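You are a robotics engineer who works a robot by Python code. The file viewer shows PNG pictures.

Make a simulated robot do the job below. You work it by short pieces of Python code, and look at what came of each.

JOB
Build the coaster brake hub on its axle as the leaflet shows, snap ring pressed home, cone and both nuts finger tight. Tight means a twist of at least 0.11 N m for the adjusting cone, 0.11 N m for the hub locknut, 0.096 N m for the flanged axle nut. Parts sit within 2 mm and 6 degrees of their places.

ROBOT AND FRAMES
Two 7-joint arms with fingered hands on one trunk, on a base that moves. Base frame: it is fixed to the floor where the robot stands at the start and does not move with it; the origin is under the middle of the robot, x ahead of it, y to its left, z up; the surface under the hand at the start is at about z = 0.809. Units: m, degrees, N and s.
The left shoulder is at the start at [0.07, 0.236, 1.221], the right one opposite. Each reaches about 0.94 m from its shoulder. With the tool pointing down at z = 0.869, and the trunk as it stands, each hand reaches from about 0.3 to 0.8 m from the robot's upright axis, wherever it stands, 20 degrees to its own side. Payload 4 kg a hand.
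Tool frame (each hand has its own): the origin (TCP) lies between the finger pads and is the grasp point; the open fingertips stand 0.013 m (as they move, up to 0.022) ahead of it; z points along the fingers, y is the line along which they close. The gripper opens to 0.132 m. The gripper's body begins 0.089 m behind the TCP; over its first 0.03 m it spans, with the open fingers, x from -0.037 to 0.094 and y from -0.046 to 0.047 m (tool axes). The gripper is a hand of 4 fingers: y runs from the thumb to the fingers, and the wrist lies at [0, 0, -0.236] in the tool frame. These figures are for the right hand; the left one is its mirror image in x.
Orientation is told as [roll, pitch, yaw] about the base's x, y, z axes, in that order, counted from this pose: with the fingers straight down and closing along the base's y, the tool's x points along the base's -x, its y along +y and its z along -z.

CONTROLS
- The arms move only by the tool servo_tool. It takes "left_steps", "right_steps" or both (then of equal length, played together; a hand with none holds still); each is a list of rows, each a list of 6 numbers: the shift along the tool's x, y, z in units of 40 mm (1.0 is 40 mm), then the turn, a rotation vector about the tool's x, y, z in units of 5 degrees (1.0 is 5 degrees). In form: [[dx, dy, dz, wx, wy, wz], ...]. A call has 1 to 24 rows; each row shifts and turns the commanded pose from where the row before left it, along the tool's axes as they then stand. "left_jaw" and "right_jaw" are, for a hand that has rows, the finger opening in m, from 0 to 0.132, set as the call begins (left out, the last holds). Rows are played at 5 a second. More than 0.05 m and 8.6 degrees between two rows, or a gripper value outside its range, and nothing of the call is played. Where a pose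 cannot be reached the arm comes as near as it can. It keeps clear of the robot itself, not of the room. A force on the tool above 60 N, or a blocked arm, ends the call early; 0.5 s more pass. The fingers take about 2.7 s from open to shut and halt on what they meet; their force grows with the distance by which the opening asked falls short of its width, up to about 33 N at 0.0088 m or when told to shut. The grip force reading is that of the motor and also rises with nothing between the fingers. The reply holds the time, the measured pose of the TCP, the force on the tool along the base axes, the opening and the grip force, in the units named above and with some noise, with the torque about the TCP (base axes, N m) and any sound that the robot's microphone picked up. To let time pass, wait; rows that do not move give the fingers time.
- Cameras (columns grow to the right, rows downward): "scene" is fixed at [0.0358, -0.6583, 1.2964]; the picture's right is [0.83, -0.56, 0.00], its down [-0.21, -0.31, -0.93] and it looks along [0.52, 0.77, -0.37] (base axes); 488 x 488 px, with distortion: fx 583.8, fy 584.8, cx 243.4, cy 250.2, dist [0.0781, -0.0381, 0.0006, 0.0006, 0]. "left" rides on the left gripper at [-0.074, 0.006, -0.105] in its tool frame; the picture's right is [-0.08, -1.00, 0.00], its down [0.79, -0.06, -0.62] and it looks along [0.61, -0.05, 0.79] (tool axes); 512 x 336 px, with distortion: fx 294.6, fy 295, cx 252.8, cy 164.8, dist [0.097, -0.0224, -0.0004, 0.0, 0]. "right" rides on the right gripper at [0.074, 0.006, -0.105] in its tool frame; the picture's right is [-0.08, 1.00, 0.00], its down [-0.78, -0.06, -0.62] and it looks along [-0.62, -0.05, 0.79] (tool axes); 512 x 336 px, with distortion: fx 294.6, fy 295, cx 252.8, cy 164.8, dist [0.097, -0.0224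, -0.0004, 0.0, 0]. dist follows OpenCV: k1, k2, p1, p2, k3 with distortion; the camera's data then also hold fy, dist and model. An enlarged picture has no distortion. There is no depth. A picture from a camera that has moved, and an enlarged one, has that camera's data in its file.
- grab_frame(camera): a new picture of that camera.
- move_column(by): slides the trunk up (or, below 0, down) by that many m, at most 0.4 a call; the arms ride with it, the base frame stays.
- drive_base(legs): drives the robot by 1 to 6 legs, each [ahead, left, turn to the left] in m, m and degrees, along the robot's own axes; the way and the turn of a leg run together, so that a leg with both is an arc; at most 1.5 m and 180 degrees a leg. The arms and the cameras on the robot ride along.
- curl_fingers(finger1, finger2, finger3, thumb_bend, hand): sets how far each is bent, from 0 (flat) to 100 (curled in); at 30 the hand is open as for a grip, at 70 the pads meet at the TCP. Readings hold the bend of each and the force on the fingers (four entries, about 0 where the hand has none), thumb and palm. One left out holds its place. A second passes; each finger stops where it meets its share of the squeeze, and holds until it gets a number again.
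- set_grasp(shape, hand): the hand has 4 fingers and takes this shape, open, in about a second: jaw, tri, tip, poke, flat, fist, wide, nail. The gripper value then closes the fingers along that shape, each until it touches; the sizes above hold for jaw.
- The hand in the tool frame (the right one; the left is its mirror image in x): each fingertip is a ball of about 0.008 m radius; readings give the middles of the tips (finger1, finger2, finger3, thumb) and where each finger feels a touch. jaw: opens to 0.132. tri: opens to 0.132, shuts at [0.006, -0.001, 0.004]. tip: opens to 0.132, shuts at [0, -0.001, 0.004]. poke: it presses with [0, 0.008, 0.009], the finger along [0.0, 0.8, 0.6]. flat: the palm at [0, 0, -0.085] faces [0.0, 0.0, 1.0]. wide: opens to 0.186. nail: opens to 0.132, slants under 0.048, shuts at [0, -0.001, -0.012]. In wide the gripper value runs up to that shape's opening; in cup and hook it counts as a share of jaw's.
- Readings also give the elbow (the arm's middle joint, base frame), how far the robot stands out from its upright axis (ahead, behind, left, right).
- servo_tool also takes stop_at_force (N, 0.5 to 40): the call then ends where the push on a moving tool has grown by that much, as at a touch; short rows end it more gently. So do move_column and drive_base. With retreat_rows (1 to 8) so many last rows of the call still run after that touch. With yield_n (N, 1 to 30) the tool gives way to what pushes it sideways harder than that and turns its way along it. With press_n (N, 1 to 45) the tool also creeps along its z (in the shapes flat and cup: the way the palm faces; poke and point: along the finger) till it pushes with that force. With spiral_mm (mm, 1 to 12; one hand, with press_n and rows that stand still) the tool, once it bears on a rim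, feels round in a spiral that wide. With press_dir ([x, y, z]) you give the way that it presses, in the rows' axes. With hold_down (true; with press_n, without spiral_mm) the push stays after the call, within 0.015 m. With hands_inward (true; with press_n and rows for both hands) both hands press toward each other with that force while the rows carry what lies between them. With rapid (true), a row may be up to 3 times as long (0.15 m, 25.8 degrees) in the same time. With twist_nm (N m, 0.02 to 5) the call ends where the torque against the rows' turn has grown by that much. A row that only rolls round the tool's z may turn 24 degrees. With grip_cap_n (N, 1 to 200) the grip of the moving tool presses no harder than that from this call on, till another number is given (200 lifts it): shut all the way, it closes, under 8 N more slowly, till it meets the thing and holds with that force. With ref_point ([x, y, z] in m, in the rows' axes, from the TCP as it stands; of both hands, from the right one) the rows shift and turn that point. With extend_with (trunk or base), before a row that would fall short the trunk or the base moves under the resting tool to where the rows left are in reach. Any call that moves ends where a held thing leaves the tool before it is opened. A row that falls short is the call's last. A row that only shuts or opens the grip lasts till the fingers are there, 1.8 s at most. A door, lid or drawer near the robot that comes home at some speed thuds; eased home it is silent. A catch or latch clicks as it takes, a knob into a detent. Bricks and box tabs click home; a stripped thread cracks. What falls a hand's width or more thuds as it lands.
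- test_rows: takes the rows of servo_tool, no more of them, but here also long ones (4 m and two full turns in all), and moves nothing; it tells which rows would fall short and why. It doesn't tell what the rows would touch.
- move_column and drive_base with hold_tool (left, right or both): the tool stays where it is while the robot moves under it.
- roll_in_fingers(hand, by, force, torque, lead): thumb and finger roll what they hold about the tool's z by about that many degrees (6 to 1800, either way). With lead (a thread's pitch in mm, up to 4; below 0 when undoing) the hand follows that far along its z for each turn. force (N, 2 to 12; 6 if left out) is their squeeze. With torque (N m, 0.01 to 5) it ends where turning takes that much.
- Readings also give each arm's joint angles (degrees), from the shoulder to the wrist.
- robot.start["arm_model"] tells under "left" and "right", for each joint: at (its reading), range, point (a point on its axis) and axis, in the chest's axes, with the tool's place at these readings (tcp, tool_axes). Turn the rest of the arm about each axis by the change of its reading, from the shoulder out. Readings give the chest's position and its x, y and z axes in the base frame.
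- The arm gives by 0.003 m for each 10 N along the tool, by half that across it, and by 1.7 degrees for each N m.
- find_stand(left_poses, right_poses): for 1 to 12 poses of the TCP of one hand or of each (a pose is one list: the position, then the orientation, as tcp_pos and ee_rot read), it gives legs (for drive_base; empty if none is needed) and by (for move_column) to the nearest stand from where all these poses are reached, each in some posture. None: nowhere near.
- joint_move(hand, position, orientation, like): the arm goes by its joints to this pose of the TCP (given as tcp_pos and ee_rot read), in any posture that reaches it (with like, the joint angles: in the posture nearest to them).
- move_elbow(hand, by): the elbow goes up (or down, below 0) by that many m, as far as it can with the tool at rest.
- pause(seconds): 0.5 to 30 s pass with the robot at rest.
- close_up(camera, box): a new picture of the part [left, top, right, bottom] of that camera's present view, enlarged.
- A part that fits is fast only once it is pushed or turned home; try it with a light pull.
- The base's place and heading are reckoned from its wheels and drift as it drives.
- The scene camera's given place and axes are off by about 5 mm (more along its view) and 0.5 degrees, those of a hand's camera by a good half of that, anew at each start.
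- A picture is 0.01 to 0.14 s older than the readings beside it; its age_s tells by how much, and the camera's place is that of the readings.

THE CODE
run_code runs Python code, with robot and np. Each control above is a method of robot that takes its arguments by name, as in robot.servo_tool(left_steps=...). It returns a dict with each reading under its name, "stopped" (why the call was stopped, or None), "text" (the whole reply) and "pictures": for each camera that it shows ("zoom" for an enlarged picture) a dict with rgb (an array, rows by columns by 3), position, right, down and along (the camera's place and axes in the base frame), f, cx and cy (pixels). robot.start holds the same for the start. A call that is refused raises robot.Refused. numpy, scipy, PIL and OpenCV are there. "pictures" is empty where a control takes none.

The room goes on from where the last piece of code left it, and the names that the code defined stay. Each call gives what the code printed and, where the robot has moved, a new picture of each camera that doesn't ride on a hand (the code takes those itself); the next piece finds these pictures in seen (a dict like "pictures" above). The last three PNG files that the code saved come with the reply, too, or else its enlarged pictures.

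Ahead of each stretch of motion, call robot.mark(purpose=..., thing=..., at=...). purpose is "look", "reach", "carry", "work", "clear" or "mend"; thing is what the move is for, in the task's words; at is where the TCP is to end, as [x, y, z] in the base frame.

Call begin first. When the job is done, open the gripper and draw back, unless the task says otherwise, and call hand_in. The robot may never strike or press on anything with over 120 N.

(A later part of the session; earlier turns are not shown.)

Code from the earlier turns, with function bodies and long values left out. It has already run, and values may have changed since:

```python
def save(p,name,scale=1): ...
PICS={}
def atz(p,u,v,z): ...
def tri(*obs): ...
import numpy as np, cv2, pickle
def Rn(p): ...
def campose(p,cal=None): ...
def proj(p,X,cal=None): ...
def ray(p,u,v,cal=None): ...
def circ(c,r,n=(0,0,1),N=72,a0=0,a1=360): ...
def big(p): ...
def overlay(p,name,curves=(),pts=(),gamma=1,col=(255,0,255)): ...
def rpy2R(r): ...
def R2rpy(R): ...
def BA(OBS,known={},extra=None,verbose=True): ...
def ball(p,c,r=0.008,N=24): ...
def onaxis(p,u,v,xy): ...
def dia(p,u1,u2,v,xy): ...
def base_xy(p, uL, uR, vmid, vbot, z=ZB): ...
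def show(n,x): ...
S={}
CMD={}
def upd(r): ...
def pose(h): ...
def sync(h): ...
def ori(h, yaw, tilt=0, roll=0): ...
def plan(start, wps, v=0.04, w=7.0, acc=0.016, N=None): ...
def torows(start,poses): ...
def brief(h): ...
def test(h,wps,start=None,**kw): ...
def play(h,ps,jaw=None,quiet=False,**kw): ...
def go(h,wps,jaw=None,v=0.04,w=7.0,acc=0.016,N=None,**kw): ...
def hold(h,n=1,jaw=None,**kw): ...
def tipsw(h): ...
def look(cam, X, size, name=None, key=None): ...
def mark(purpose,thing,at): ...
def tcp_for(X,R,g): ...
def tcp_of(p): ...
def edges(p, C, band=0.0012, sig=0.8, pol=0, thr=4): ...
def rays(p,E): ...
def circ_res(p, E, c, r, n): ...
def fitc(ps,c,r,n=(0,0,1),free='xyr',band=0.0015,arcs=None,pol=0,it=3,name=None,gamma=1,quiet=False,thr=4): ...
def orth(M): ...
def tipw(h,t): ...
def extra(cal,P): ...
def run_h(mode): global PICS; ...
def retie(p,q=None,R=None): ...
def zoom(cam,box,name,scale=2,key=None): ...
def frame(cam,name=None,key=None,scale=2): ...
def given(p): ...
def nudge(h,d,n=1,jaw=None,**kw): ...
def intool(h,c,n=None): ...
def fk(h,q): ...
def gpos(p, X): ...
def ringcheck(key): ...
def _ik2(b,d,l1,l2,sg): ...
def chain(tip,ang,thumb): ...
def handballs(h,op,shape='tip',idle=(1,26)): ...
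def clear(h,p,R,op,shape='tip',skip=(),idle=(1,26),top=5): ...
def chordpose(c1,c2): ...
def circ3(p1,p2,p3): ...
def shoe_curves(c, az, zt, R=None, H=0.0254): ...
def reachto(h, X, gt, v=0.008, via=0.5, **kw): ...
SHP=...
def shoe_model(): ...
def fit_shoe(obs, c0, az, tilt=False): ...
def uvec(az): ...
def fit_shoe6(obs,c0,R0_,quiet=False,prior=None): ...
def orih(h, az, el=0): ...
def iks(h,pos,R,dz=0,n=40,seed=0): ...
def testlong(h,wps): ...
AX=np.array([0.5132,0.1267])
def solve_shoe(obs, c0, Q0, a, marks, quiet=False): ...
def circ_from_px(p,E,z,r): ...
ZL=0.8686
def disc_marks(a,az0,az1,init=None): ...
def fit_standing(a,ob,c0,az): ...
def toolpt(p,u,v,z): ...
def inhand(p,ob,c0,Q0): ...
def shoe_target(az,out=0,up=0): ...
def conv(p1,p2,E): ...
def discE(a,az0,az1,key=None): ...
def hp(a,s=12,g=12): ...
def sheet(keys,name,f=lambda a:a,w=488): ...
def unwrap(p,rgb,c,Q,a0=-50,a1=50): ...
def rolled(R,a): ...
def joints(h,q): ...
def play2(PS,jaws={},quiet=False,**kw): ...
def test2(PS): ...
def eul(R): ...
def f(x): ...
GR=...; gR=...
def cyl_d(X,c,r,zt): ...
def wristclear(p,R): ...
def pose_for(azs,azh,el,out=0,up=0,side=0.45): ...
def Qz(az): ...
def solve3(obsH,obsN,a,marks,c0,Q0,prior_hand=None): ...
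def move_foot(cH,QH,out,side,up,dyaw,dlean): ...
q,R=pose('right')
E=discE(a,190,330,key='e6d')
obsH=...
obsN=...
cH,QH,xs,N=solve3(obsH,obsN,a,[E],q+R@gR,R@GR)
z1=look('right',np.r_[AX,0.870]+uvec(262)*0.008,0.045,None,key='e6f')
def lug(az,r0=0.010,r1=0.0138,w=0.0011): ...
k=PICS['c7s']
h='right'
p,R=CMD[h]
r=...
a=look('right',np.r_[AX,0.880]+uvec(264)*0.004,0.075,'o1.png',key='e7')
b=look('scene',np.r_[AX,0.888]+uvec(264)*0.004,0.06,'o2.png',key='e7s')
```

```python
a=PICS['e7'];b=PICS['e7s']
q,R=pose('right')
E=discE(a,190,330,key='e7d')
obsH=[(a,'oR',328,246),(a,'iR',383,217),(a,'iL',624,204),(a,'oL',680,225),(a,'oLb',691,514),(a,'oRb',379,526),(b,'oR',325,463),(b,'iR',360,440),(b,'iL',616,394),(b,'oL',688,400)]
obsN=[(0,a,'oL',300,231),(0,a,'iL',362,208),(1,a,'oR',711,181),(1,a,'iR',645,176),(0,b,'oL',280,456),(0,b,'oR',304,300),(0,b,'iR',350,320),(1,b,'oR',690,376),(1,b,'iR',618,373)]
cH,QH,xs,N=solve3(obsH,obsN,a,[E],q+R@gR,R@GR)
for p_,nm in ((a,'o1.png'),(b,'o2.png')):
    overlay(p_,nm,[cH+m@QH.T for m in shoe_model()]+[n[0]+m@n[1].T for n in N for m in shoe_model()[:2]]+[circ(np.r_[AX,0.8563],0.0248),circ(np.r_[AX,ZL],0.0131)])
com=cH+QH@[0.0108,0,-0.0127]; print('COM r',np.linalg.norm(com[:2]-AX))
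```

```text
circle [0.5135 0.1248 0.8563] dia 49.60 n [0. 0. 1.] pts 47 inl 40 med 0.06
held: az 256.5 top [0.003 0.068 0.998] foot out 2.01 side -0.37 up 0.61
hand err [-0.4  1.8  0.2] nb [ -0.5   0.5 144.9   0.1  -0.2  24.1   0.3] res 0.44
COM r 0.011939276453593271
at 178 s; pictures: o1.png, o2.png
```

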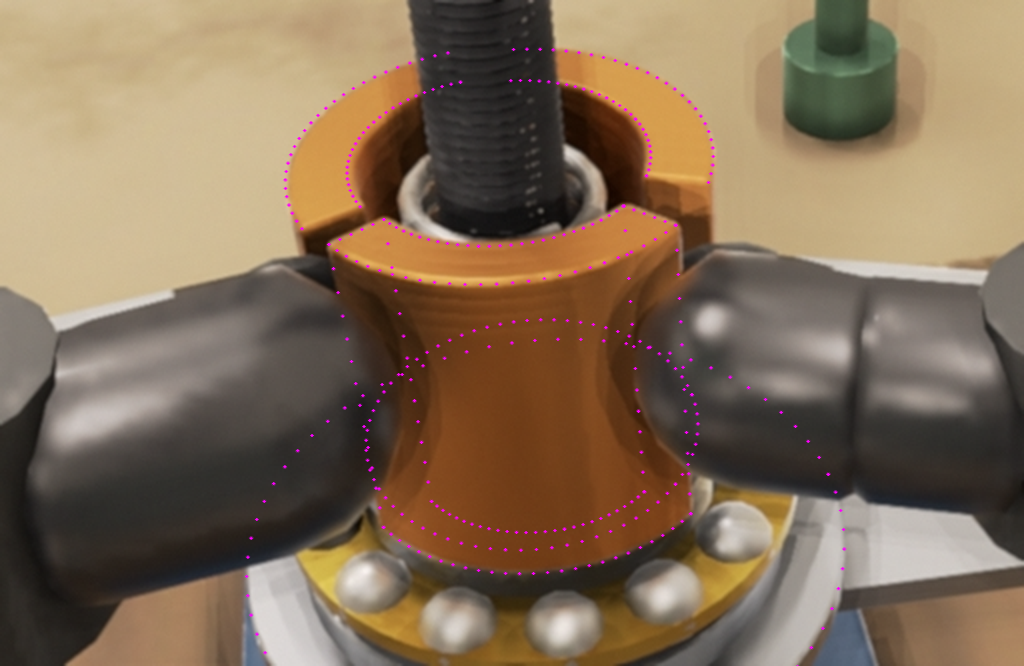

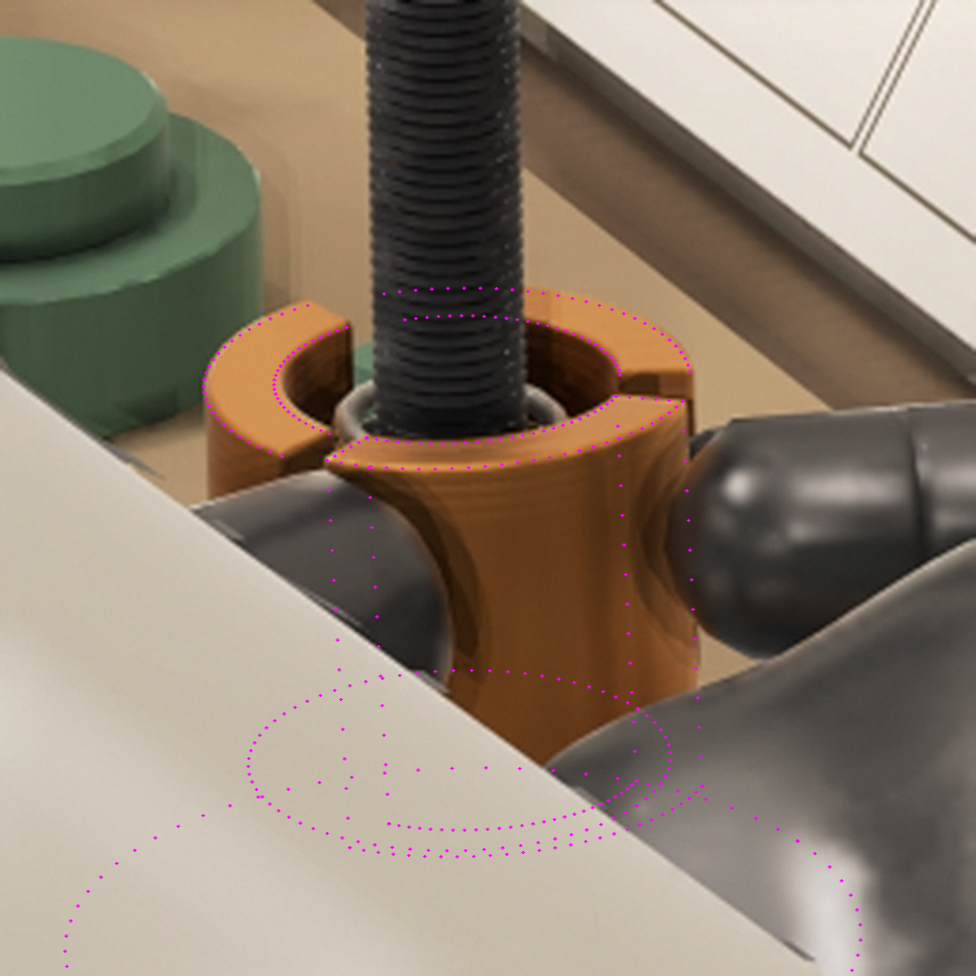

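```python
h='right'
p,R=CMD[h]
p1=p+[0,0,0.0006]; p2=p1-uvec(260)*0.0009+uvec(354.5)*0.0001; p3=p2+[0,0,-0.0005]
r=play(h,[(p1,R),(p2,R),(p3,R),(p3,R),(p3,R)])
print(r.get('right_touch'),r.get('right_mean force'))
a=look('right',np.r_[AX,0.880]+uvec(264)*0.004,0.075,'o1.png',key='e8'); b=look('scene',np.r_[AX,0.888]+uvec(264)*0.004,0.06,'o2.png',key='e8s')
```

```text
t=179.4 right pos [0.5159, 0.1208, 0.8857] rot [4.1, 86.7, -98.0] F [0.6, -0.6, 1.9] M [0.01, 0.04, 0.03] open 0.0143 grip 3.5 ff [0.1, 4.7, 0.1, 0.1, 3.6, 0.1] stopped None
   tips [[0.0234, 0.0931, -0.0042], [0.0002, 0.0136, -0.0109], [-0.0234, 0.0944, -0.0048], [0.0002, -0.0194, -0.0128]] bend [11.0, 72.0, 9.0, 53.0] q [44.5, 34.3, -81.8, 94.9, -1.1, 18.5, 137.9]
   meas-cmd mm [ 0.1 -0.9  0.3] deg [-0.54  0.32  0.08]
    ["right joints allow a turn about the tool's z of: [80.0, -340.0]"]
[None, [0.0005, 0.0081, -0.0053], None, [-0.0001, -0.0125, -0.0047]] [0.83, -0.84, 2.67]
at 179 s; pictures: scene, o1.png, o2.png
```

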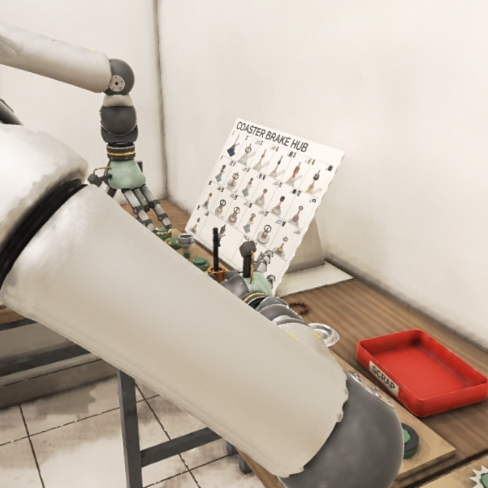

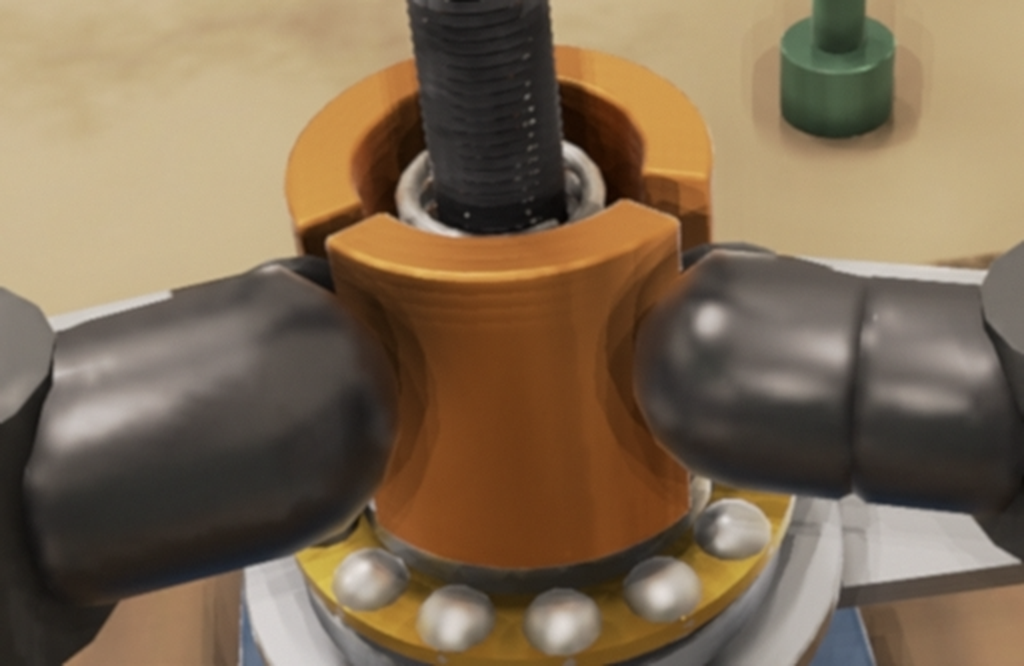

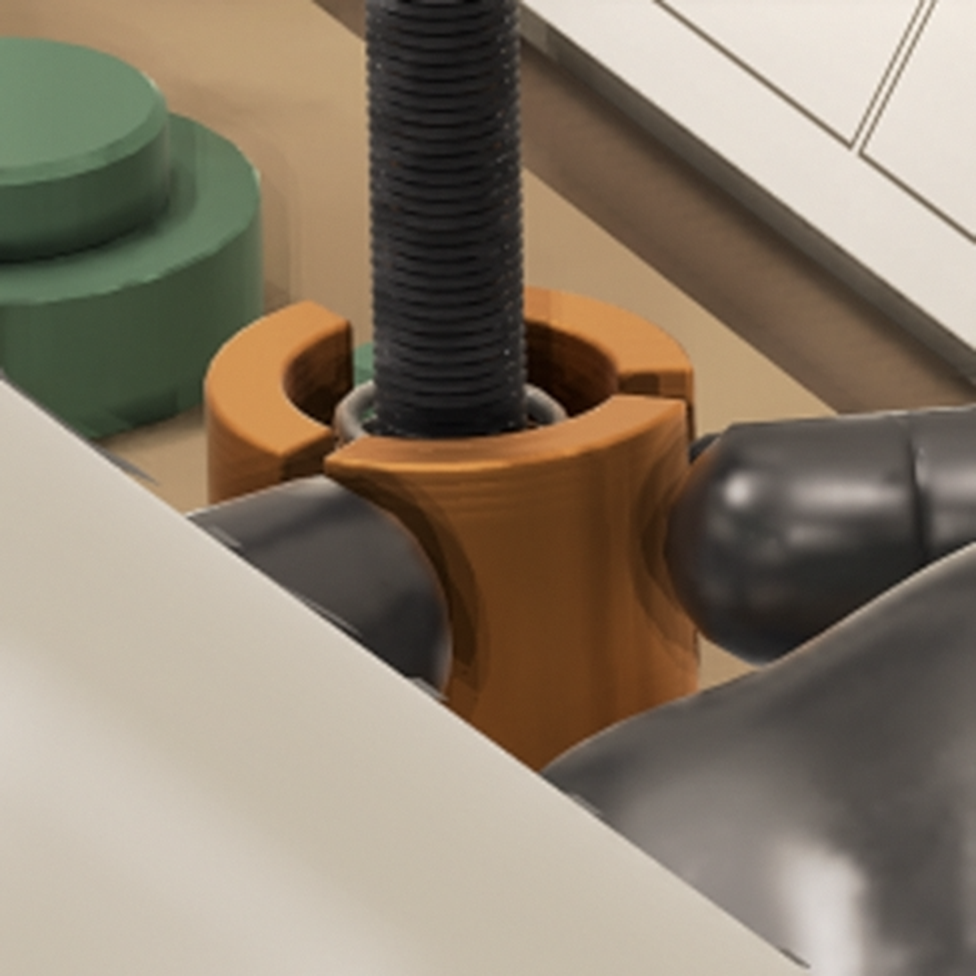

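```python
h='right'
p,R=CMD[h]
r=play(h,[(p+[0,0,0.0003],R)]*3,jaw=0.0176)
print(r.get('right_touch'),r.get('right_mean force'))
a=look('right',np.r_[AX,0.880]+uvec(264)*0.004,0.075,'o1.png',key='e9'); b=look('scene',np.r_[AX,0.888]+uvec(264)*0.004,0.06,'o2.png',key='e9s')
```

```text
t=181.0 right pos [0.5166, 0.1221, 0.8849] rot [3.5, 86.8, -98.6] F [-0.5, 0.2, -1.0] M [-0.02, 0.02, 0.01] open 0.0164 grip 0.1 ff [0.0, 0.4, 0.0, 0.1, 0.8, 0.0] stopped None
   tips [[0.0234, 0.0931, -0.0042], [-0.0002, 0.0148, -0.0122], [-0.0223, 0.0937, -0.0046], [-0.0003, -0.0199, -0.0118]] bend [11.0, 71.0, 9.0, 52.0] q [44.5, 34.0, -81.8, 94.7, -1.2, 18.5, 137.9]
   meas-cmd mm [ 0.8  0.4 -0.8] deg [-0.43  0.34  0.08]
    ["right joints allow a turn about the tool's z of: [80.0, -340.0]"]
[None, [0.0018, 0.0093, -0.0056], None, [-0.0003, -0.014, -0.0059]] [0.07, -0.34, -0.03]
at 181 s; pictures: scene, o1.png, o2.png
```

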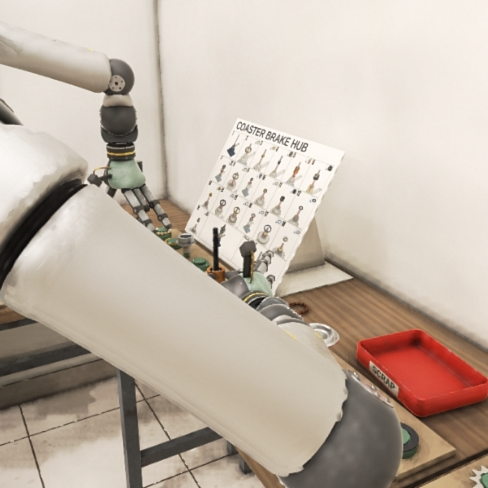

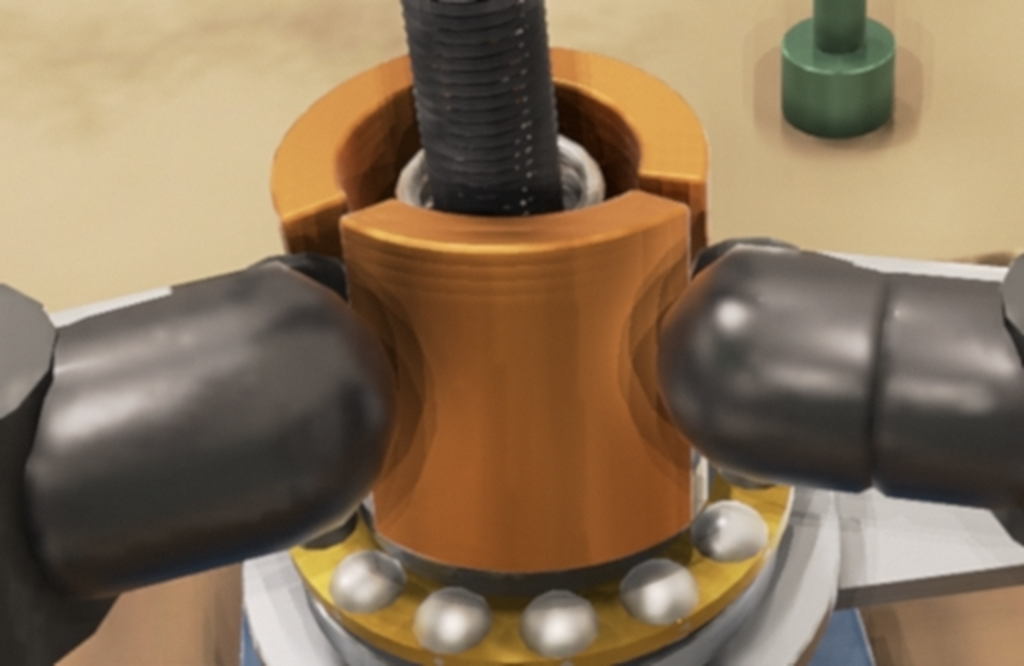

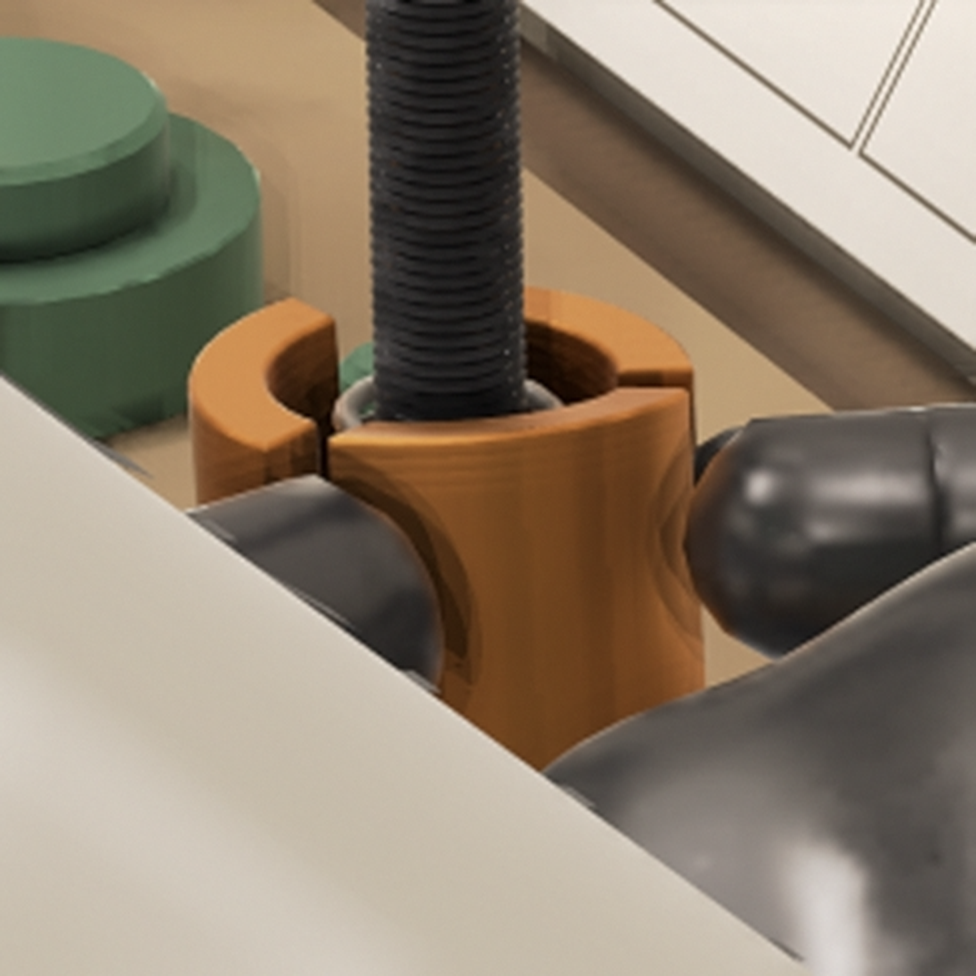

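```python
a=PICS['e9'];b=PICS['e9s']
q,R=pose('right')
E=discE(a,190,330,key='e9d')
obsH=[(a,'oR',341,219),(a,'iR',391,198),(a,'iL',634,190),(a,'oL',688,208),(a,'oLb',692,519),(a,'oRb',376,531),(b,'oR',329,439),(b,'iL',615,388),(b,'oL',689,392)]
obsN=[(0,a,'oL',283,222),(0,a,'iL',344,201),(1,a,'oR',706,182),(1,a,'iR',638,175),(0,b,'oL',266,449),(0,b,'iL',316,426),(0,b,'oR',290,297),(0,b,'iR',334,320),(1,b,'oR',690,376),(1,b,'iR',618,373)]
cH,QH,xs,N=solve3(obsH,obsN,a,[E],cH,QH)
for p_,nm in ((a,'o1.png'),(b,'o2.png')):
    overlay(p_,nm,[cH+m@QH.T for m in shoe_model()]+[n[0]+m@n[1].T for n in N for m in shoe_model()]+[circ(np.r_[AX,0.8563],0.0248)])
com=cH+QH@[0.0108,0,-0.0127]; print('COM r',np.linalg.norm(com[:2]-AX))
print(r['text'])
l=look('left',np.r_[AX,0.885],0.08,'o3.png')
```

```text
circle [0.5133 0.1249 0.8563] dia 49.60 n [0. 0. 1.] pts 47 inl 42 med 0.05
held: az 257.9 top [0.065 0.182 0.981] foot out 2.92 side -0.37 up 0.63
hand err [-0.2  1.6  0.4] nb [ -1.1   1.2 145.1   0.   -0.4  22.8   0.5] res 0.33
COM r 0.011234226854167147
t: 181.0
left_tcp_pos: [0.5124, 0.502, 0.865]
left_ee_rot: [0.0, -0.5, -160.1]
left_force: [-0.2, -0.1, -1.1]
left_mean force: [0.05, 0.01, 0.02]
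left_moment: [0.0, 0.01, 0.0]
left_opening: 0.0265
left_grasp_force: 0.2
left_shape: nail
left_bend: [1.0, 67.0, 1.0, 50.0]
left_finger forces: [0.0, 0.1, 0.1, 0.0, 0.0, 0.1]
left_fingertips: [[-0.023, 0.1024, -0.0117], [-0.0001, 0.0203, -0.0103], [0.023, 0.1018, -0.012], [-0.0004, -0.0232, -0.0134]]
left_joint angles: [111.5, 63.3, -130.4, 85.5, -70.1, 11.3, 40.7]
left_elbow: [0.2444, 0.5346, 1.2705]
right_tcp_pos: [0.5166, 0.1221, 0.8849]
right_ee_rot: [3.5, 86.8, -98.6]
right_force: [-0.5, 0.2, -1.0]
right_mean force: [0.07, -0.34, -0.03]
right_moment: [-0.02, 0.02, 0.01]
right_opening: 0.0164
right_grasp_force: 0.1
right_shape: nail
right_bend: [11.0, 71.0, 9.0, 52.0]
right_finger forces: [0.0, 0.4, 0.0, 0.1, 0.8, 0.0]
right_fingertips: [[0.0234, 0.0931, -0.0042], [-0.0002, 0.0148, -0.0122], [-0.0223, 0.0937, -0.0046], [-0.0003, -0.0199, -0.0118]]
right_touch: [-, [0.0018, 0.0093, -0.0056], -, [-0.0003, -0.014, -0.0059]]
right_joint angles: [44.5, 34.0, -81.8, 94.7, -1.2, 18.5, 137.9]
right_elbow: [0.2861, -0.4051, 1.0107]
right joints allow a turn about the tool's z of: [80.0, -340.0]
trunk travel left (down, up): [-0.703, 0.237]
robot x, y, heading: [-0.0017, 0.0027, -0.1]
stands out: [0.618, 0.288, 0.611, 0.477]
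chest position: [0.0047, 0.0015, 1.2223]
chest axes: [[1.0, 0.0, -0.0033], [0.0, 1.0, -0.0012], [0.0033, 0.0012, 1.0]]
at 181 s; pictures: o1.png, o2.png, o3.png
```

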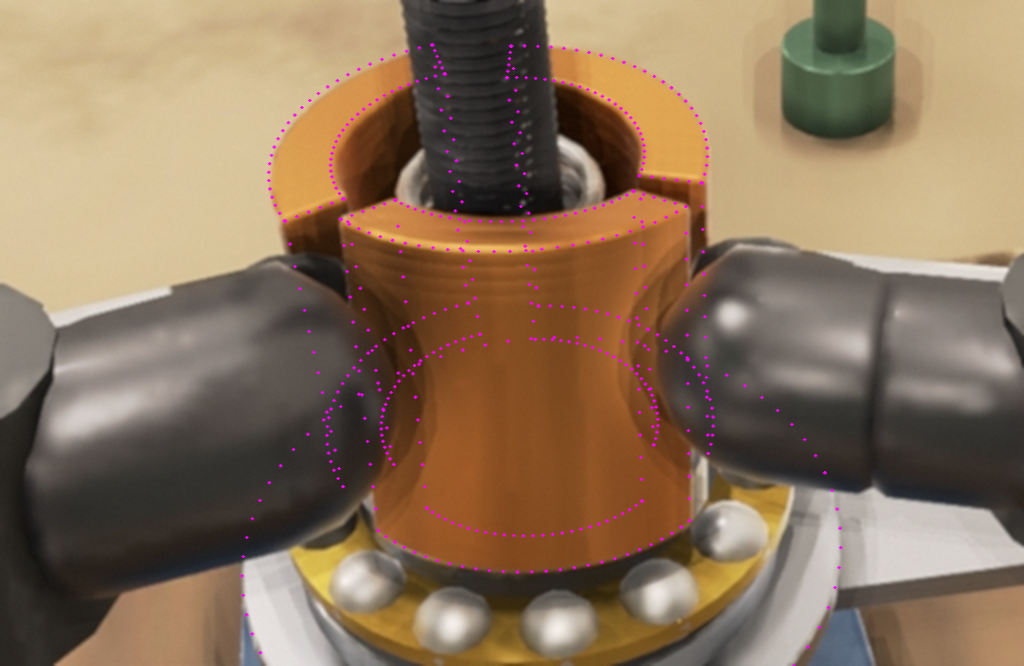

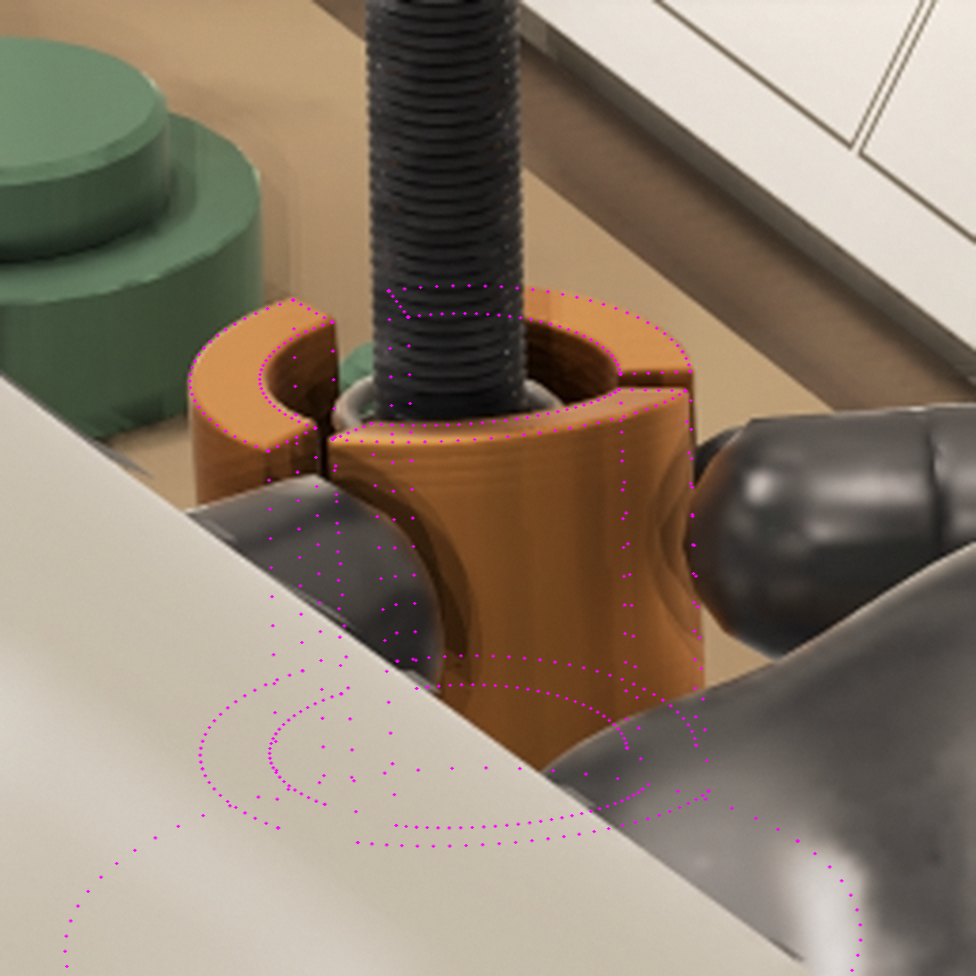

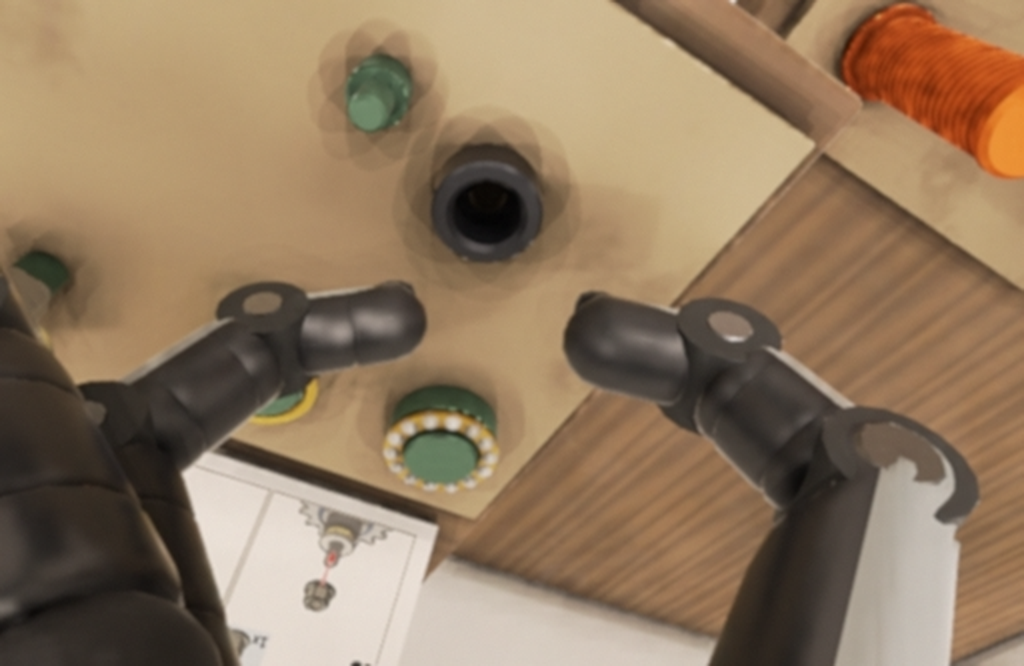

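```python
q,R=pose('right'); qt=q+xs[6:9]/1000
for k in ('oR','oL'):
    A_=R.T@(cH+QH@SHP[k]-qt); B_=R.T@(cH+QH@SHP[k+'b']-qt)
    print(k,[ (A_+(B_-A_)*(x-A_[0])/(B_[0]-A_[0])).round(4).tolist() for x in (0.004,0,-0.004)])
for k in ('oR','oL'):
    A_=gR+GR@SHP[k]; B_=gR+GR@SHP[k+'b']; print('when held',k,(A_+(B_-A_)*(0-A_[0])/(B_[0]-A_[0])).round(4))
T=np.array(S['right_fingertips'])
for i,rr in ((1,0.008),(3,0.0095)):
    loc=QH.T@(qt+R@T[i]-cH); print('ball gap mm',round(1000*(np.hypot(loc[0],loc[1])-0.0145-rr),2),'at angle',np.degrees(np.arctan2(loc[1],loc[0])).round(1))
n0=N[0]
for k in ('oL','iL'): print('nb0',k,(R.T@(n0[0]+n0[1]@SHP[k]-qt)).round(4))
for k in ('oR','iR'): print('held',k,(R.T@(cH+QH@SHP[k]-qt)).round(4))
print(CMD['right'][0],q)
z1=look('right',np.r_[AX,0.888]+uvec(205)*0.012,0.03,None); overlay(z1,'o1.png',[],gamma=0.6)
z2=look('scene',np.r_[AX,0.890]+uvec(180)*0.010,0.035,None); overlay(z2,'o2.png',[n0[0]+m@n0[1].T for m in shoe_model()],gamma=0.7)
z3=look('right',np.r_[AX,0.888]+uvec(325)*0.012,0.03,None); overlay(z3,'o3.png',[],gamma=0.6)
```

```text
oR [[0.004, -0.0139, -0.0059], [0.0, -0.0141, -0.0064], [-0.004, -0.0142, -0.007]]
oL [[0.004, 0.0089, -0.0058], [0.0, 0.0088, -0.0064], [-0.004, 0.0087, -0.0069]]
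when held oR [ 0.     -0.0138 -0.0074]
when held oL [ 0.      0.009  -0.0068]
ball gap mm 0.29 at angle 49.9
ball gap mm -1.64 at angle -50.5
nb0 oL [ 0.009  -0.0177 -0.0043]
nb0 iL [ 0.0091 -0.0139 -0.0022]
held oR [ 0.0094 -0.0138 -0.0051]
held iR [ 0.0089 -0.0104 -0.0025]
[0.5158 0.1217 0.8857] [0.5166 0.1221 0.8849]
at 181 s; pictures: o1.png, o2.png, o3.png
```

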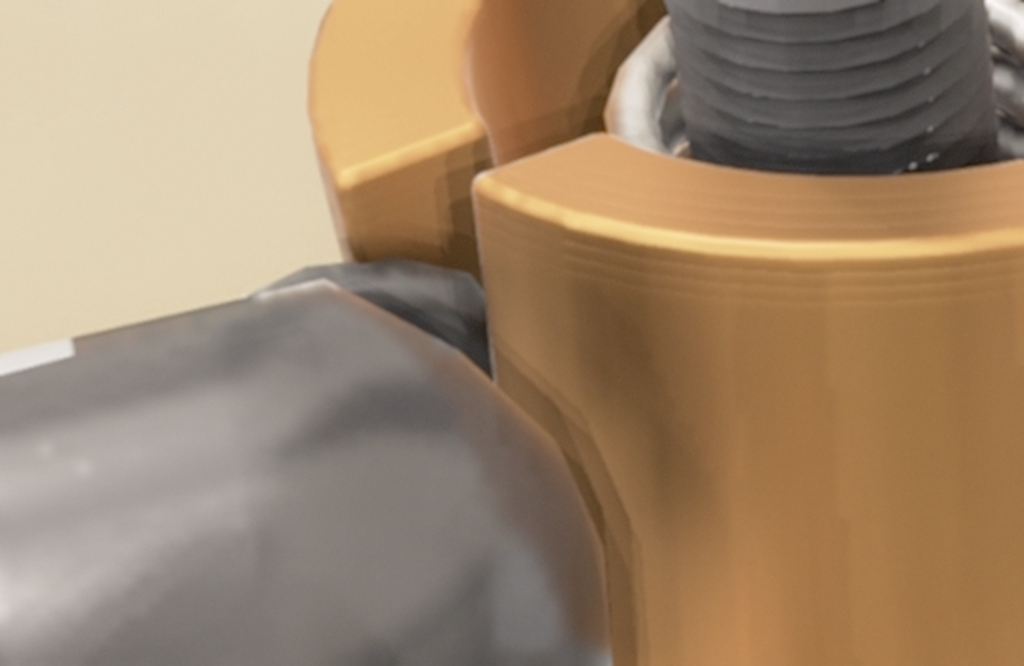

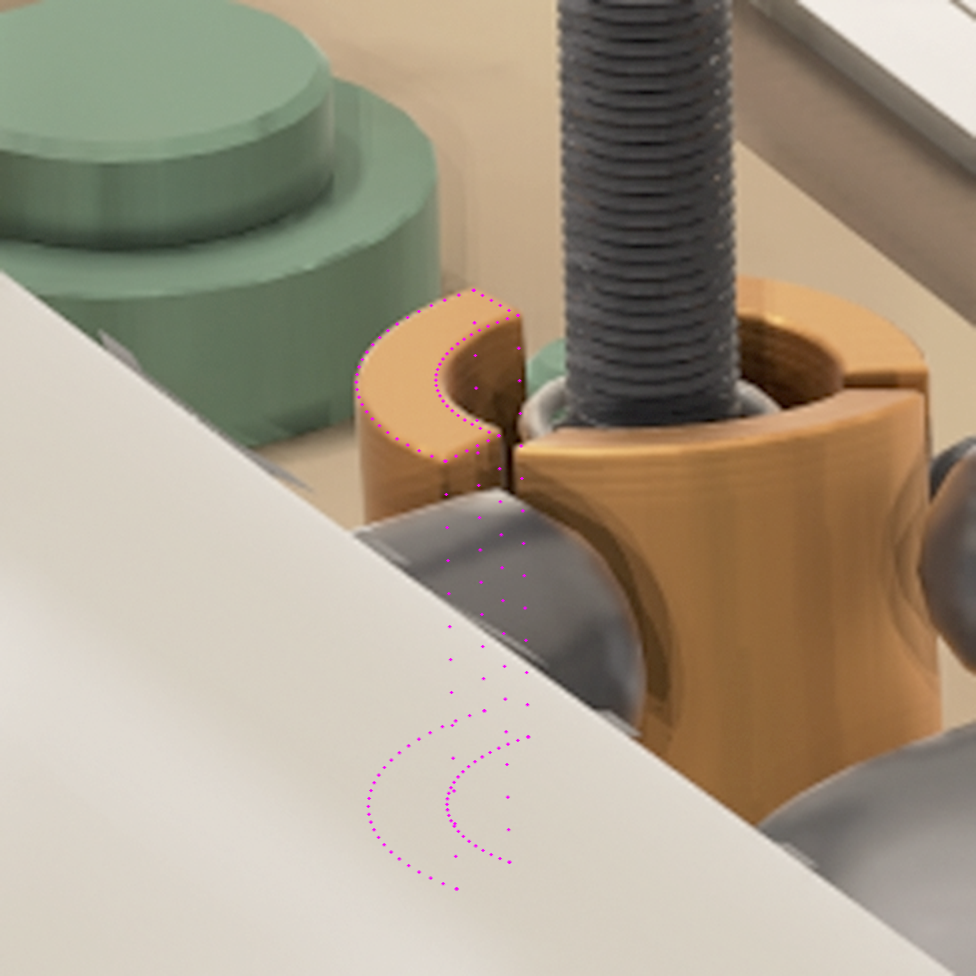

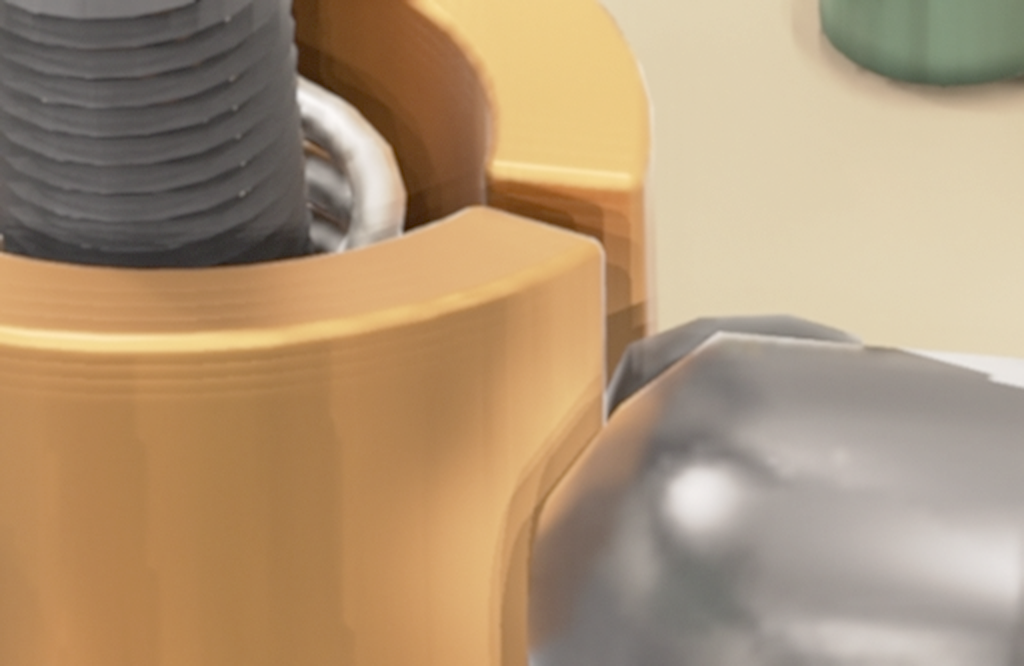

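```python
h='right'
p,R=CMD[h]
mark('mend','brake shoe',p+uvec(259)*0.0026)
r=play(h,[(p+uvec(259)*0.0026*k+[0,0,0.0003*k],R) for k in (0.25,0.5,0.75,1,1)])
print(r.get('right_touch'),r.get('right_mean force'))
a=look('right',np.r_[AX,0.880]+uvec(264)*0.004,0.075,'o1.png',key='e10'); b=look('scene',np.r_[AX,0.888]+uvec(264)*0.004,0.06,'o2.png',key='e10s')
```

```text
t=182.3 right pos [0.5166, 0.1197, 0.886] rot [3.8, 86.9, -98.2] F [-0.9, -1.0, 0.0] M [0.01, -0.01, 0.0] open 0.0173 grip 0.0 ff [0.0, 0.5, 0.0, 0.0, 0.7, 0.0] stopped None
   tips [[0.0234, 0.0931, -0.0042], [-0.0002, 0.0148, -0.0122], [-0.0223, 0.0937, -0.0046], [0.0001, -0.019, -0.0136]] bend [11.0, 71.0, 9.0, 53.0] q [45.1, 34.6, -82.7, 95.0, -0.4, 18.6, 138.5]
   meas-cmd mm [ 1.3  0.5 -0. ] deg [-0.34  0.31  0.18]
    ["right joints allow a turn about the tool's z of: [70.0, -340.0]"]
[None, [0.0025, 0.0099, -0.0047], None, [-0.0018, -0.0122, -0.005]] None
at 182 s; pictures: scene, o1.png, o2.png
```

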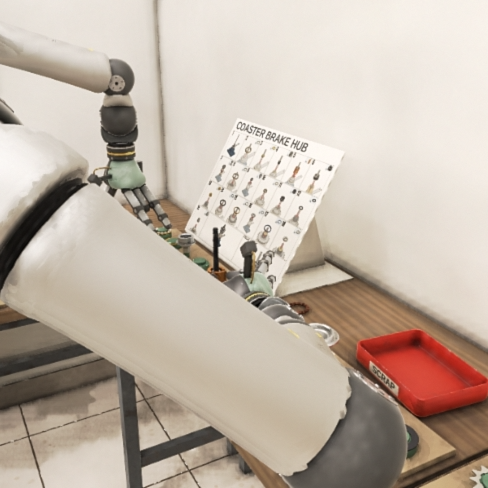

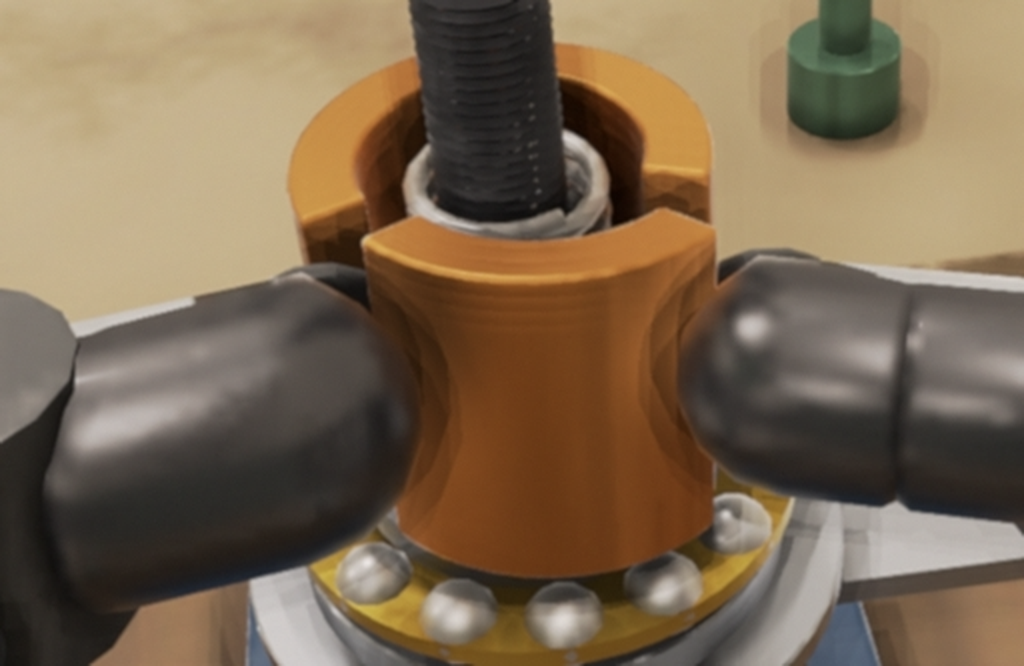

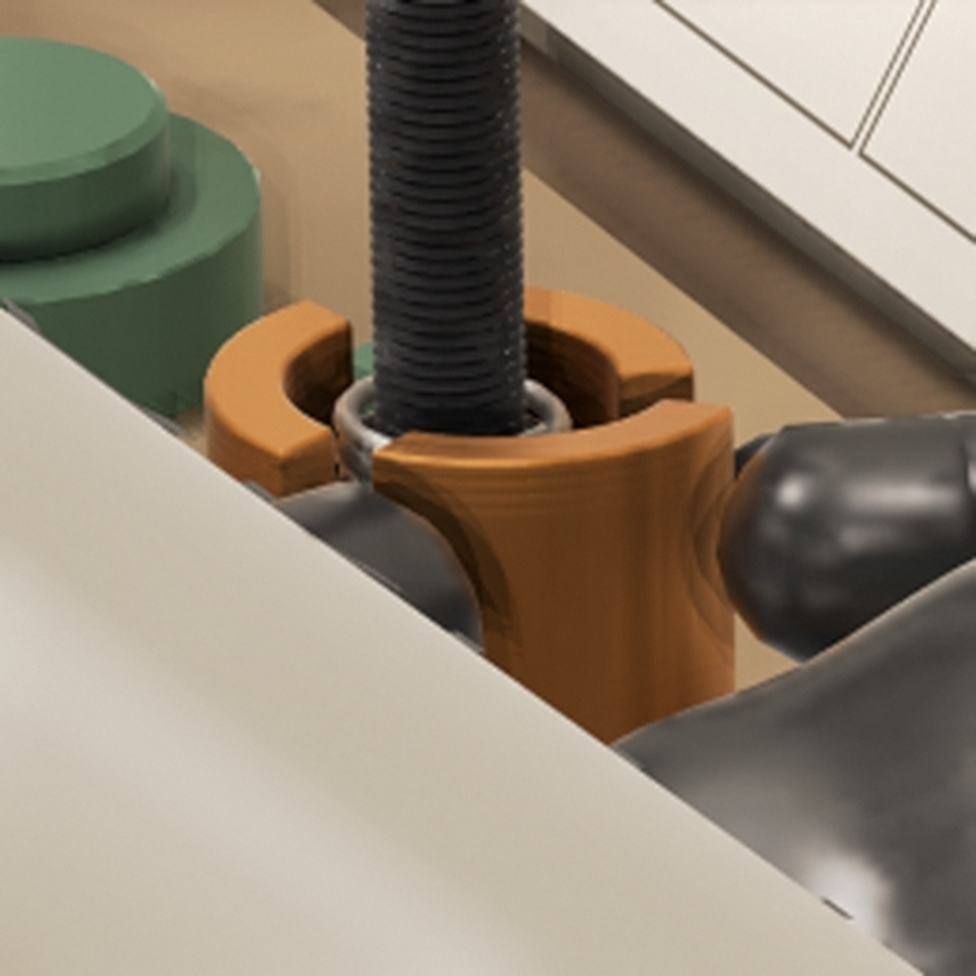

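```python
a=PICS['e10'];b=PICS['e10s']
q,R=pose('right')
E=discE(a,190,330,key='e10d')
obsH=[(a,'oR',361,240),(a,'iR',412,216),(a,'iL',664,208),(a,'oL',715,229),(a,'oLb',713,529),(a,'oRb',400,530),(b,'oR',372,452),(b,'iR',408,432),(b,'iL',663,398),(b,'oL',733,407)]
obsN=[(0,a,'oL',301,222),(0,a,'iL',364,199),(1,a,'oR',709,177),(1,a,'iR',643,171),(0,b,'oL',280,456),(0,b,'iL',333,430),(0,b,'oR',304,300),(0,b,'iR',350,320),(1,b,'oR',690,376),(1,b,'iR',618,373)]
cH,QH,xs,N=solve3(obsH,obsN,a,[E],cH,QH)
for p_,nm in ((a,'o1.png'),(b,'o2.png')):
    overlay(p_,nm,[cH+m@QH.T for m in shoe_model()]+[n[0]+m@n[1].T for n in N for m in shoe_model()[:2]]+[circ(np.r_[AX,0.8563],0.0248)])
qt=q+xs[6:9]/1000
for k in ('oR','oL'):
    A_=R.T@(cH+QH@SHP[k]-qt); B_=R.T@(cH+QH@SHP[k+'b']-qt)
    print(k,[ (A_+(B_-A_)*(x-A_[0])/(B_[0]-A_[0])).round(4).tolist() for x in (0.004,0,-0.004)])
for k in ('iRb','iLb','oRb','oLb'):
    X=cH+QH@SHP[k]; print(k,'r',np.linalg.norm(X[:2]-AX).round(4),'az',np.degrees(np.arctan2(*(X[:2]-AX)[::-1])).round(1)%360,'up',(X[2]-ZL).round(4))
print(qt)
```

```text
circle [0.5137 0.1254 0.8563] dia 49.60 n [0. 0. 1.] pts 47 inl 40 med 0.06
held: az 256.0 top [0.042 0.087 0.995] foot out 4.57 side 0.93 up 1.05
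hand err [-0.6  1.4  0.1] nb [ -0.4   0.5 145.3   0.1  -0.3  22.9   0.3] res 0.35
oR [[0.004, -0.0128, -0.0063], [0.0, -0.0129, -0.0065], [-0.004, -0.013, -0.0066]]
oL [[0.004, 0.01, -0.0071], [0.0, 0.0099, -0.0072], [-0.004, 0.0098, -0.0074]]
iRb r 0.0119 az 228.5 up 0.0012
iLb r 0.015 az 300.9 up 0.0009
oRb r 0.0159 az 222.0 up 0.0015
oLb r 0.0192 az 302.5 up 0.0011
[0.516  0.1211 0.8861]
at 182 s; pictures: o1.png, o2.png
```

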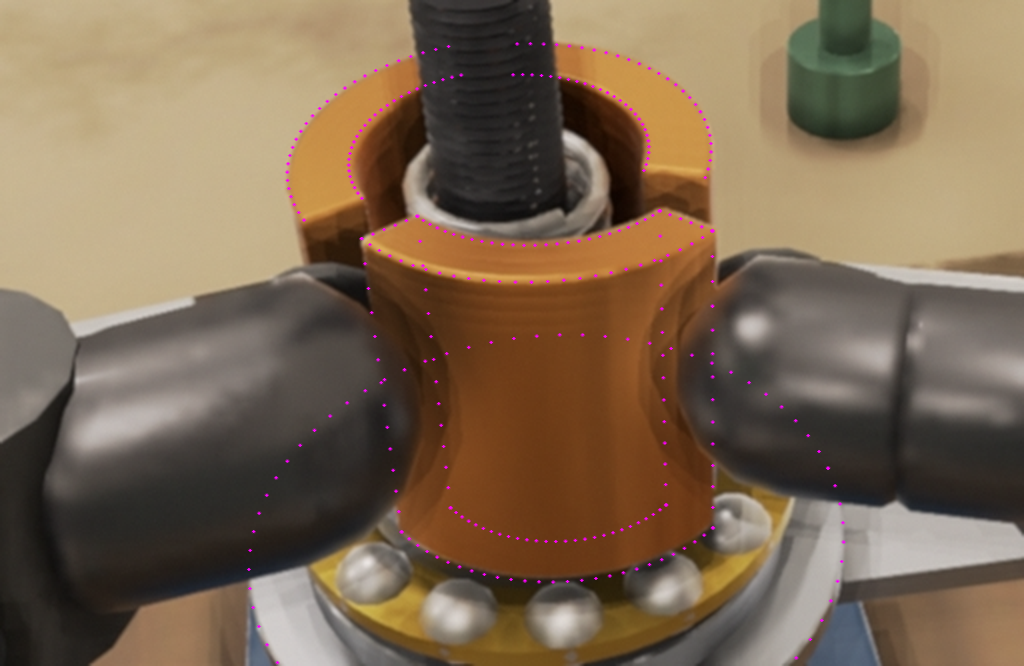

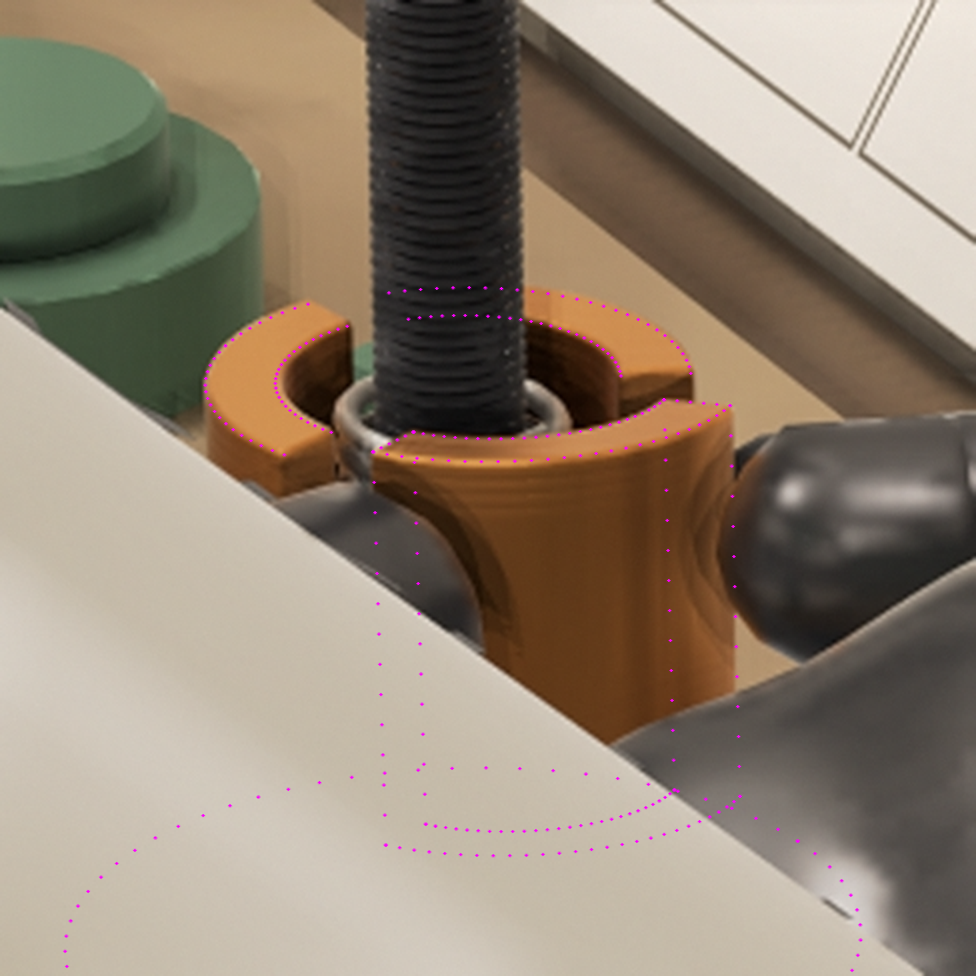

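```python
h='right'
p,R=CMD[h]; uo=uvec(262); us=uvec(352)
p1=p-uo*0.0024-us*0.0011
p2=p1+[0,0,-0.0014]
p3=p2+uo*0.0015+[0,0,-0.0008]
mark('mend','brake shoe',p3)
r=play(h,[((p+p1)/2,R),(p1,R),(p2,R),((p2+p3)/2,R),(p3,R),(p3,R)])
print(r.get('right_touch'),r.get('right_mean force'))
a=look('right',np.r_[AX,0.880]+uvec(264)*0.004,0.075,'o1.png',key='e11'); b=look('scene',np.r_[AX,0.888]+uvec(264)*0.004,0.06,'o2.png',key='e11s')
```

```text
t=184.1 right pos [0.5154, 0.1202, 0.8838] rot [3.6, 86.8, -98.5] F [0.6, 0.6, 0.3] M [-0.01, -0.03, -0.01] open 0.0173 grip 0.2 ff [0.0, 0.0, 0.0, 0.1, 0.1, 0.1] stopped None
   tips [[0.0234, 0.0931, -0.0042], [-0.0002, 0.0148, -0.0122], [-0.0223, 0.0937, -0.0046], [-0.0004, -0.0199, -0.0123]] bend [11.0, 71.0, 9.0, 53.0] q [44.9, 34.4, -82.7, 94.8, -0.4, 18.6, 138.2]
   meas-cmd mm [ 1.1 -0.  -0. ] deg [-0.43  0.33  0.08]
    ["right joints allow a turn about the tool's z of: [80.0, -340.0]"]
None None
at 184 s; pictures: scene, o1.png, o2.png
```

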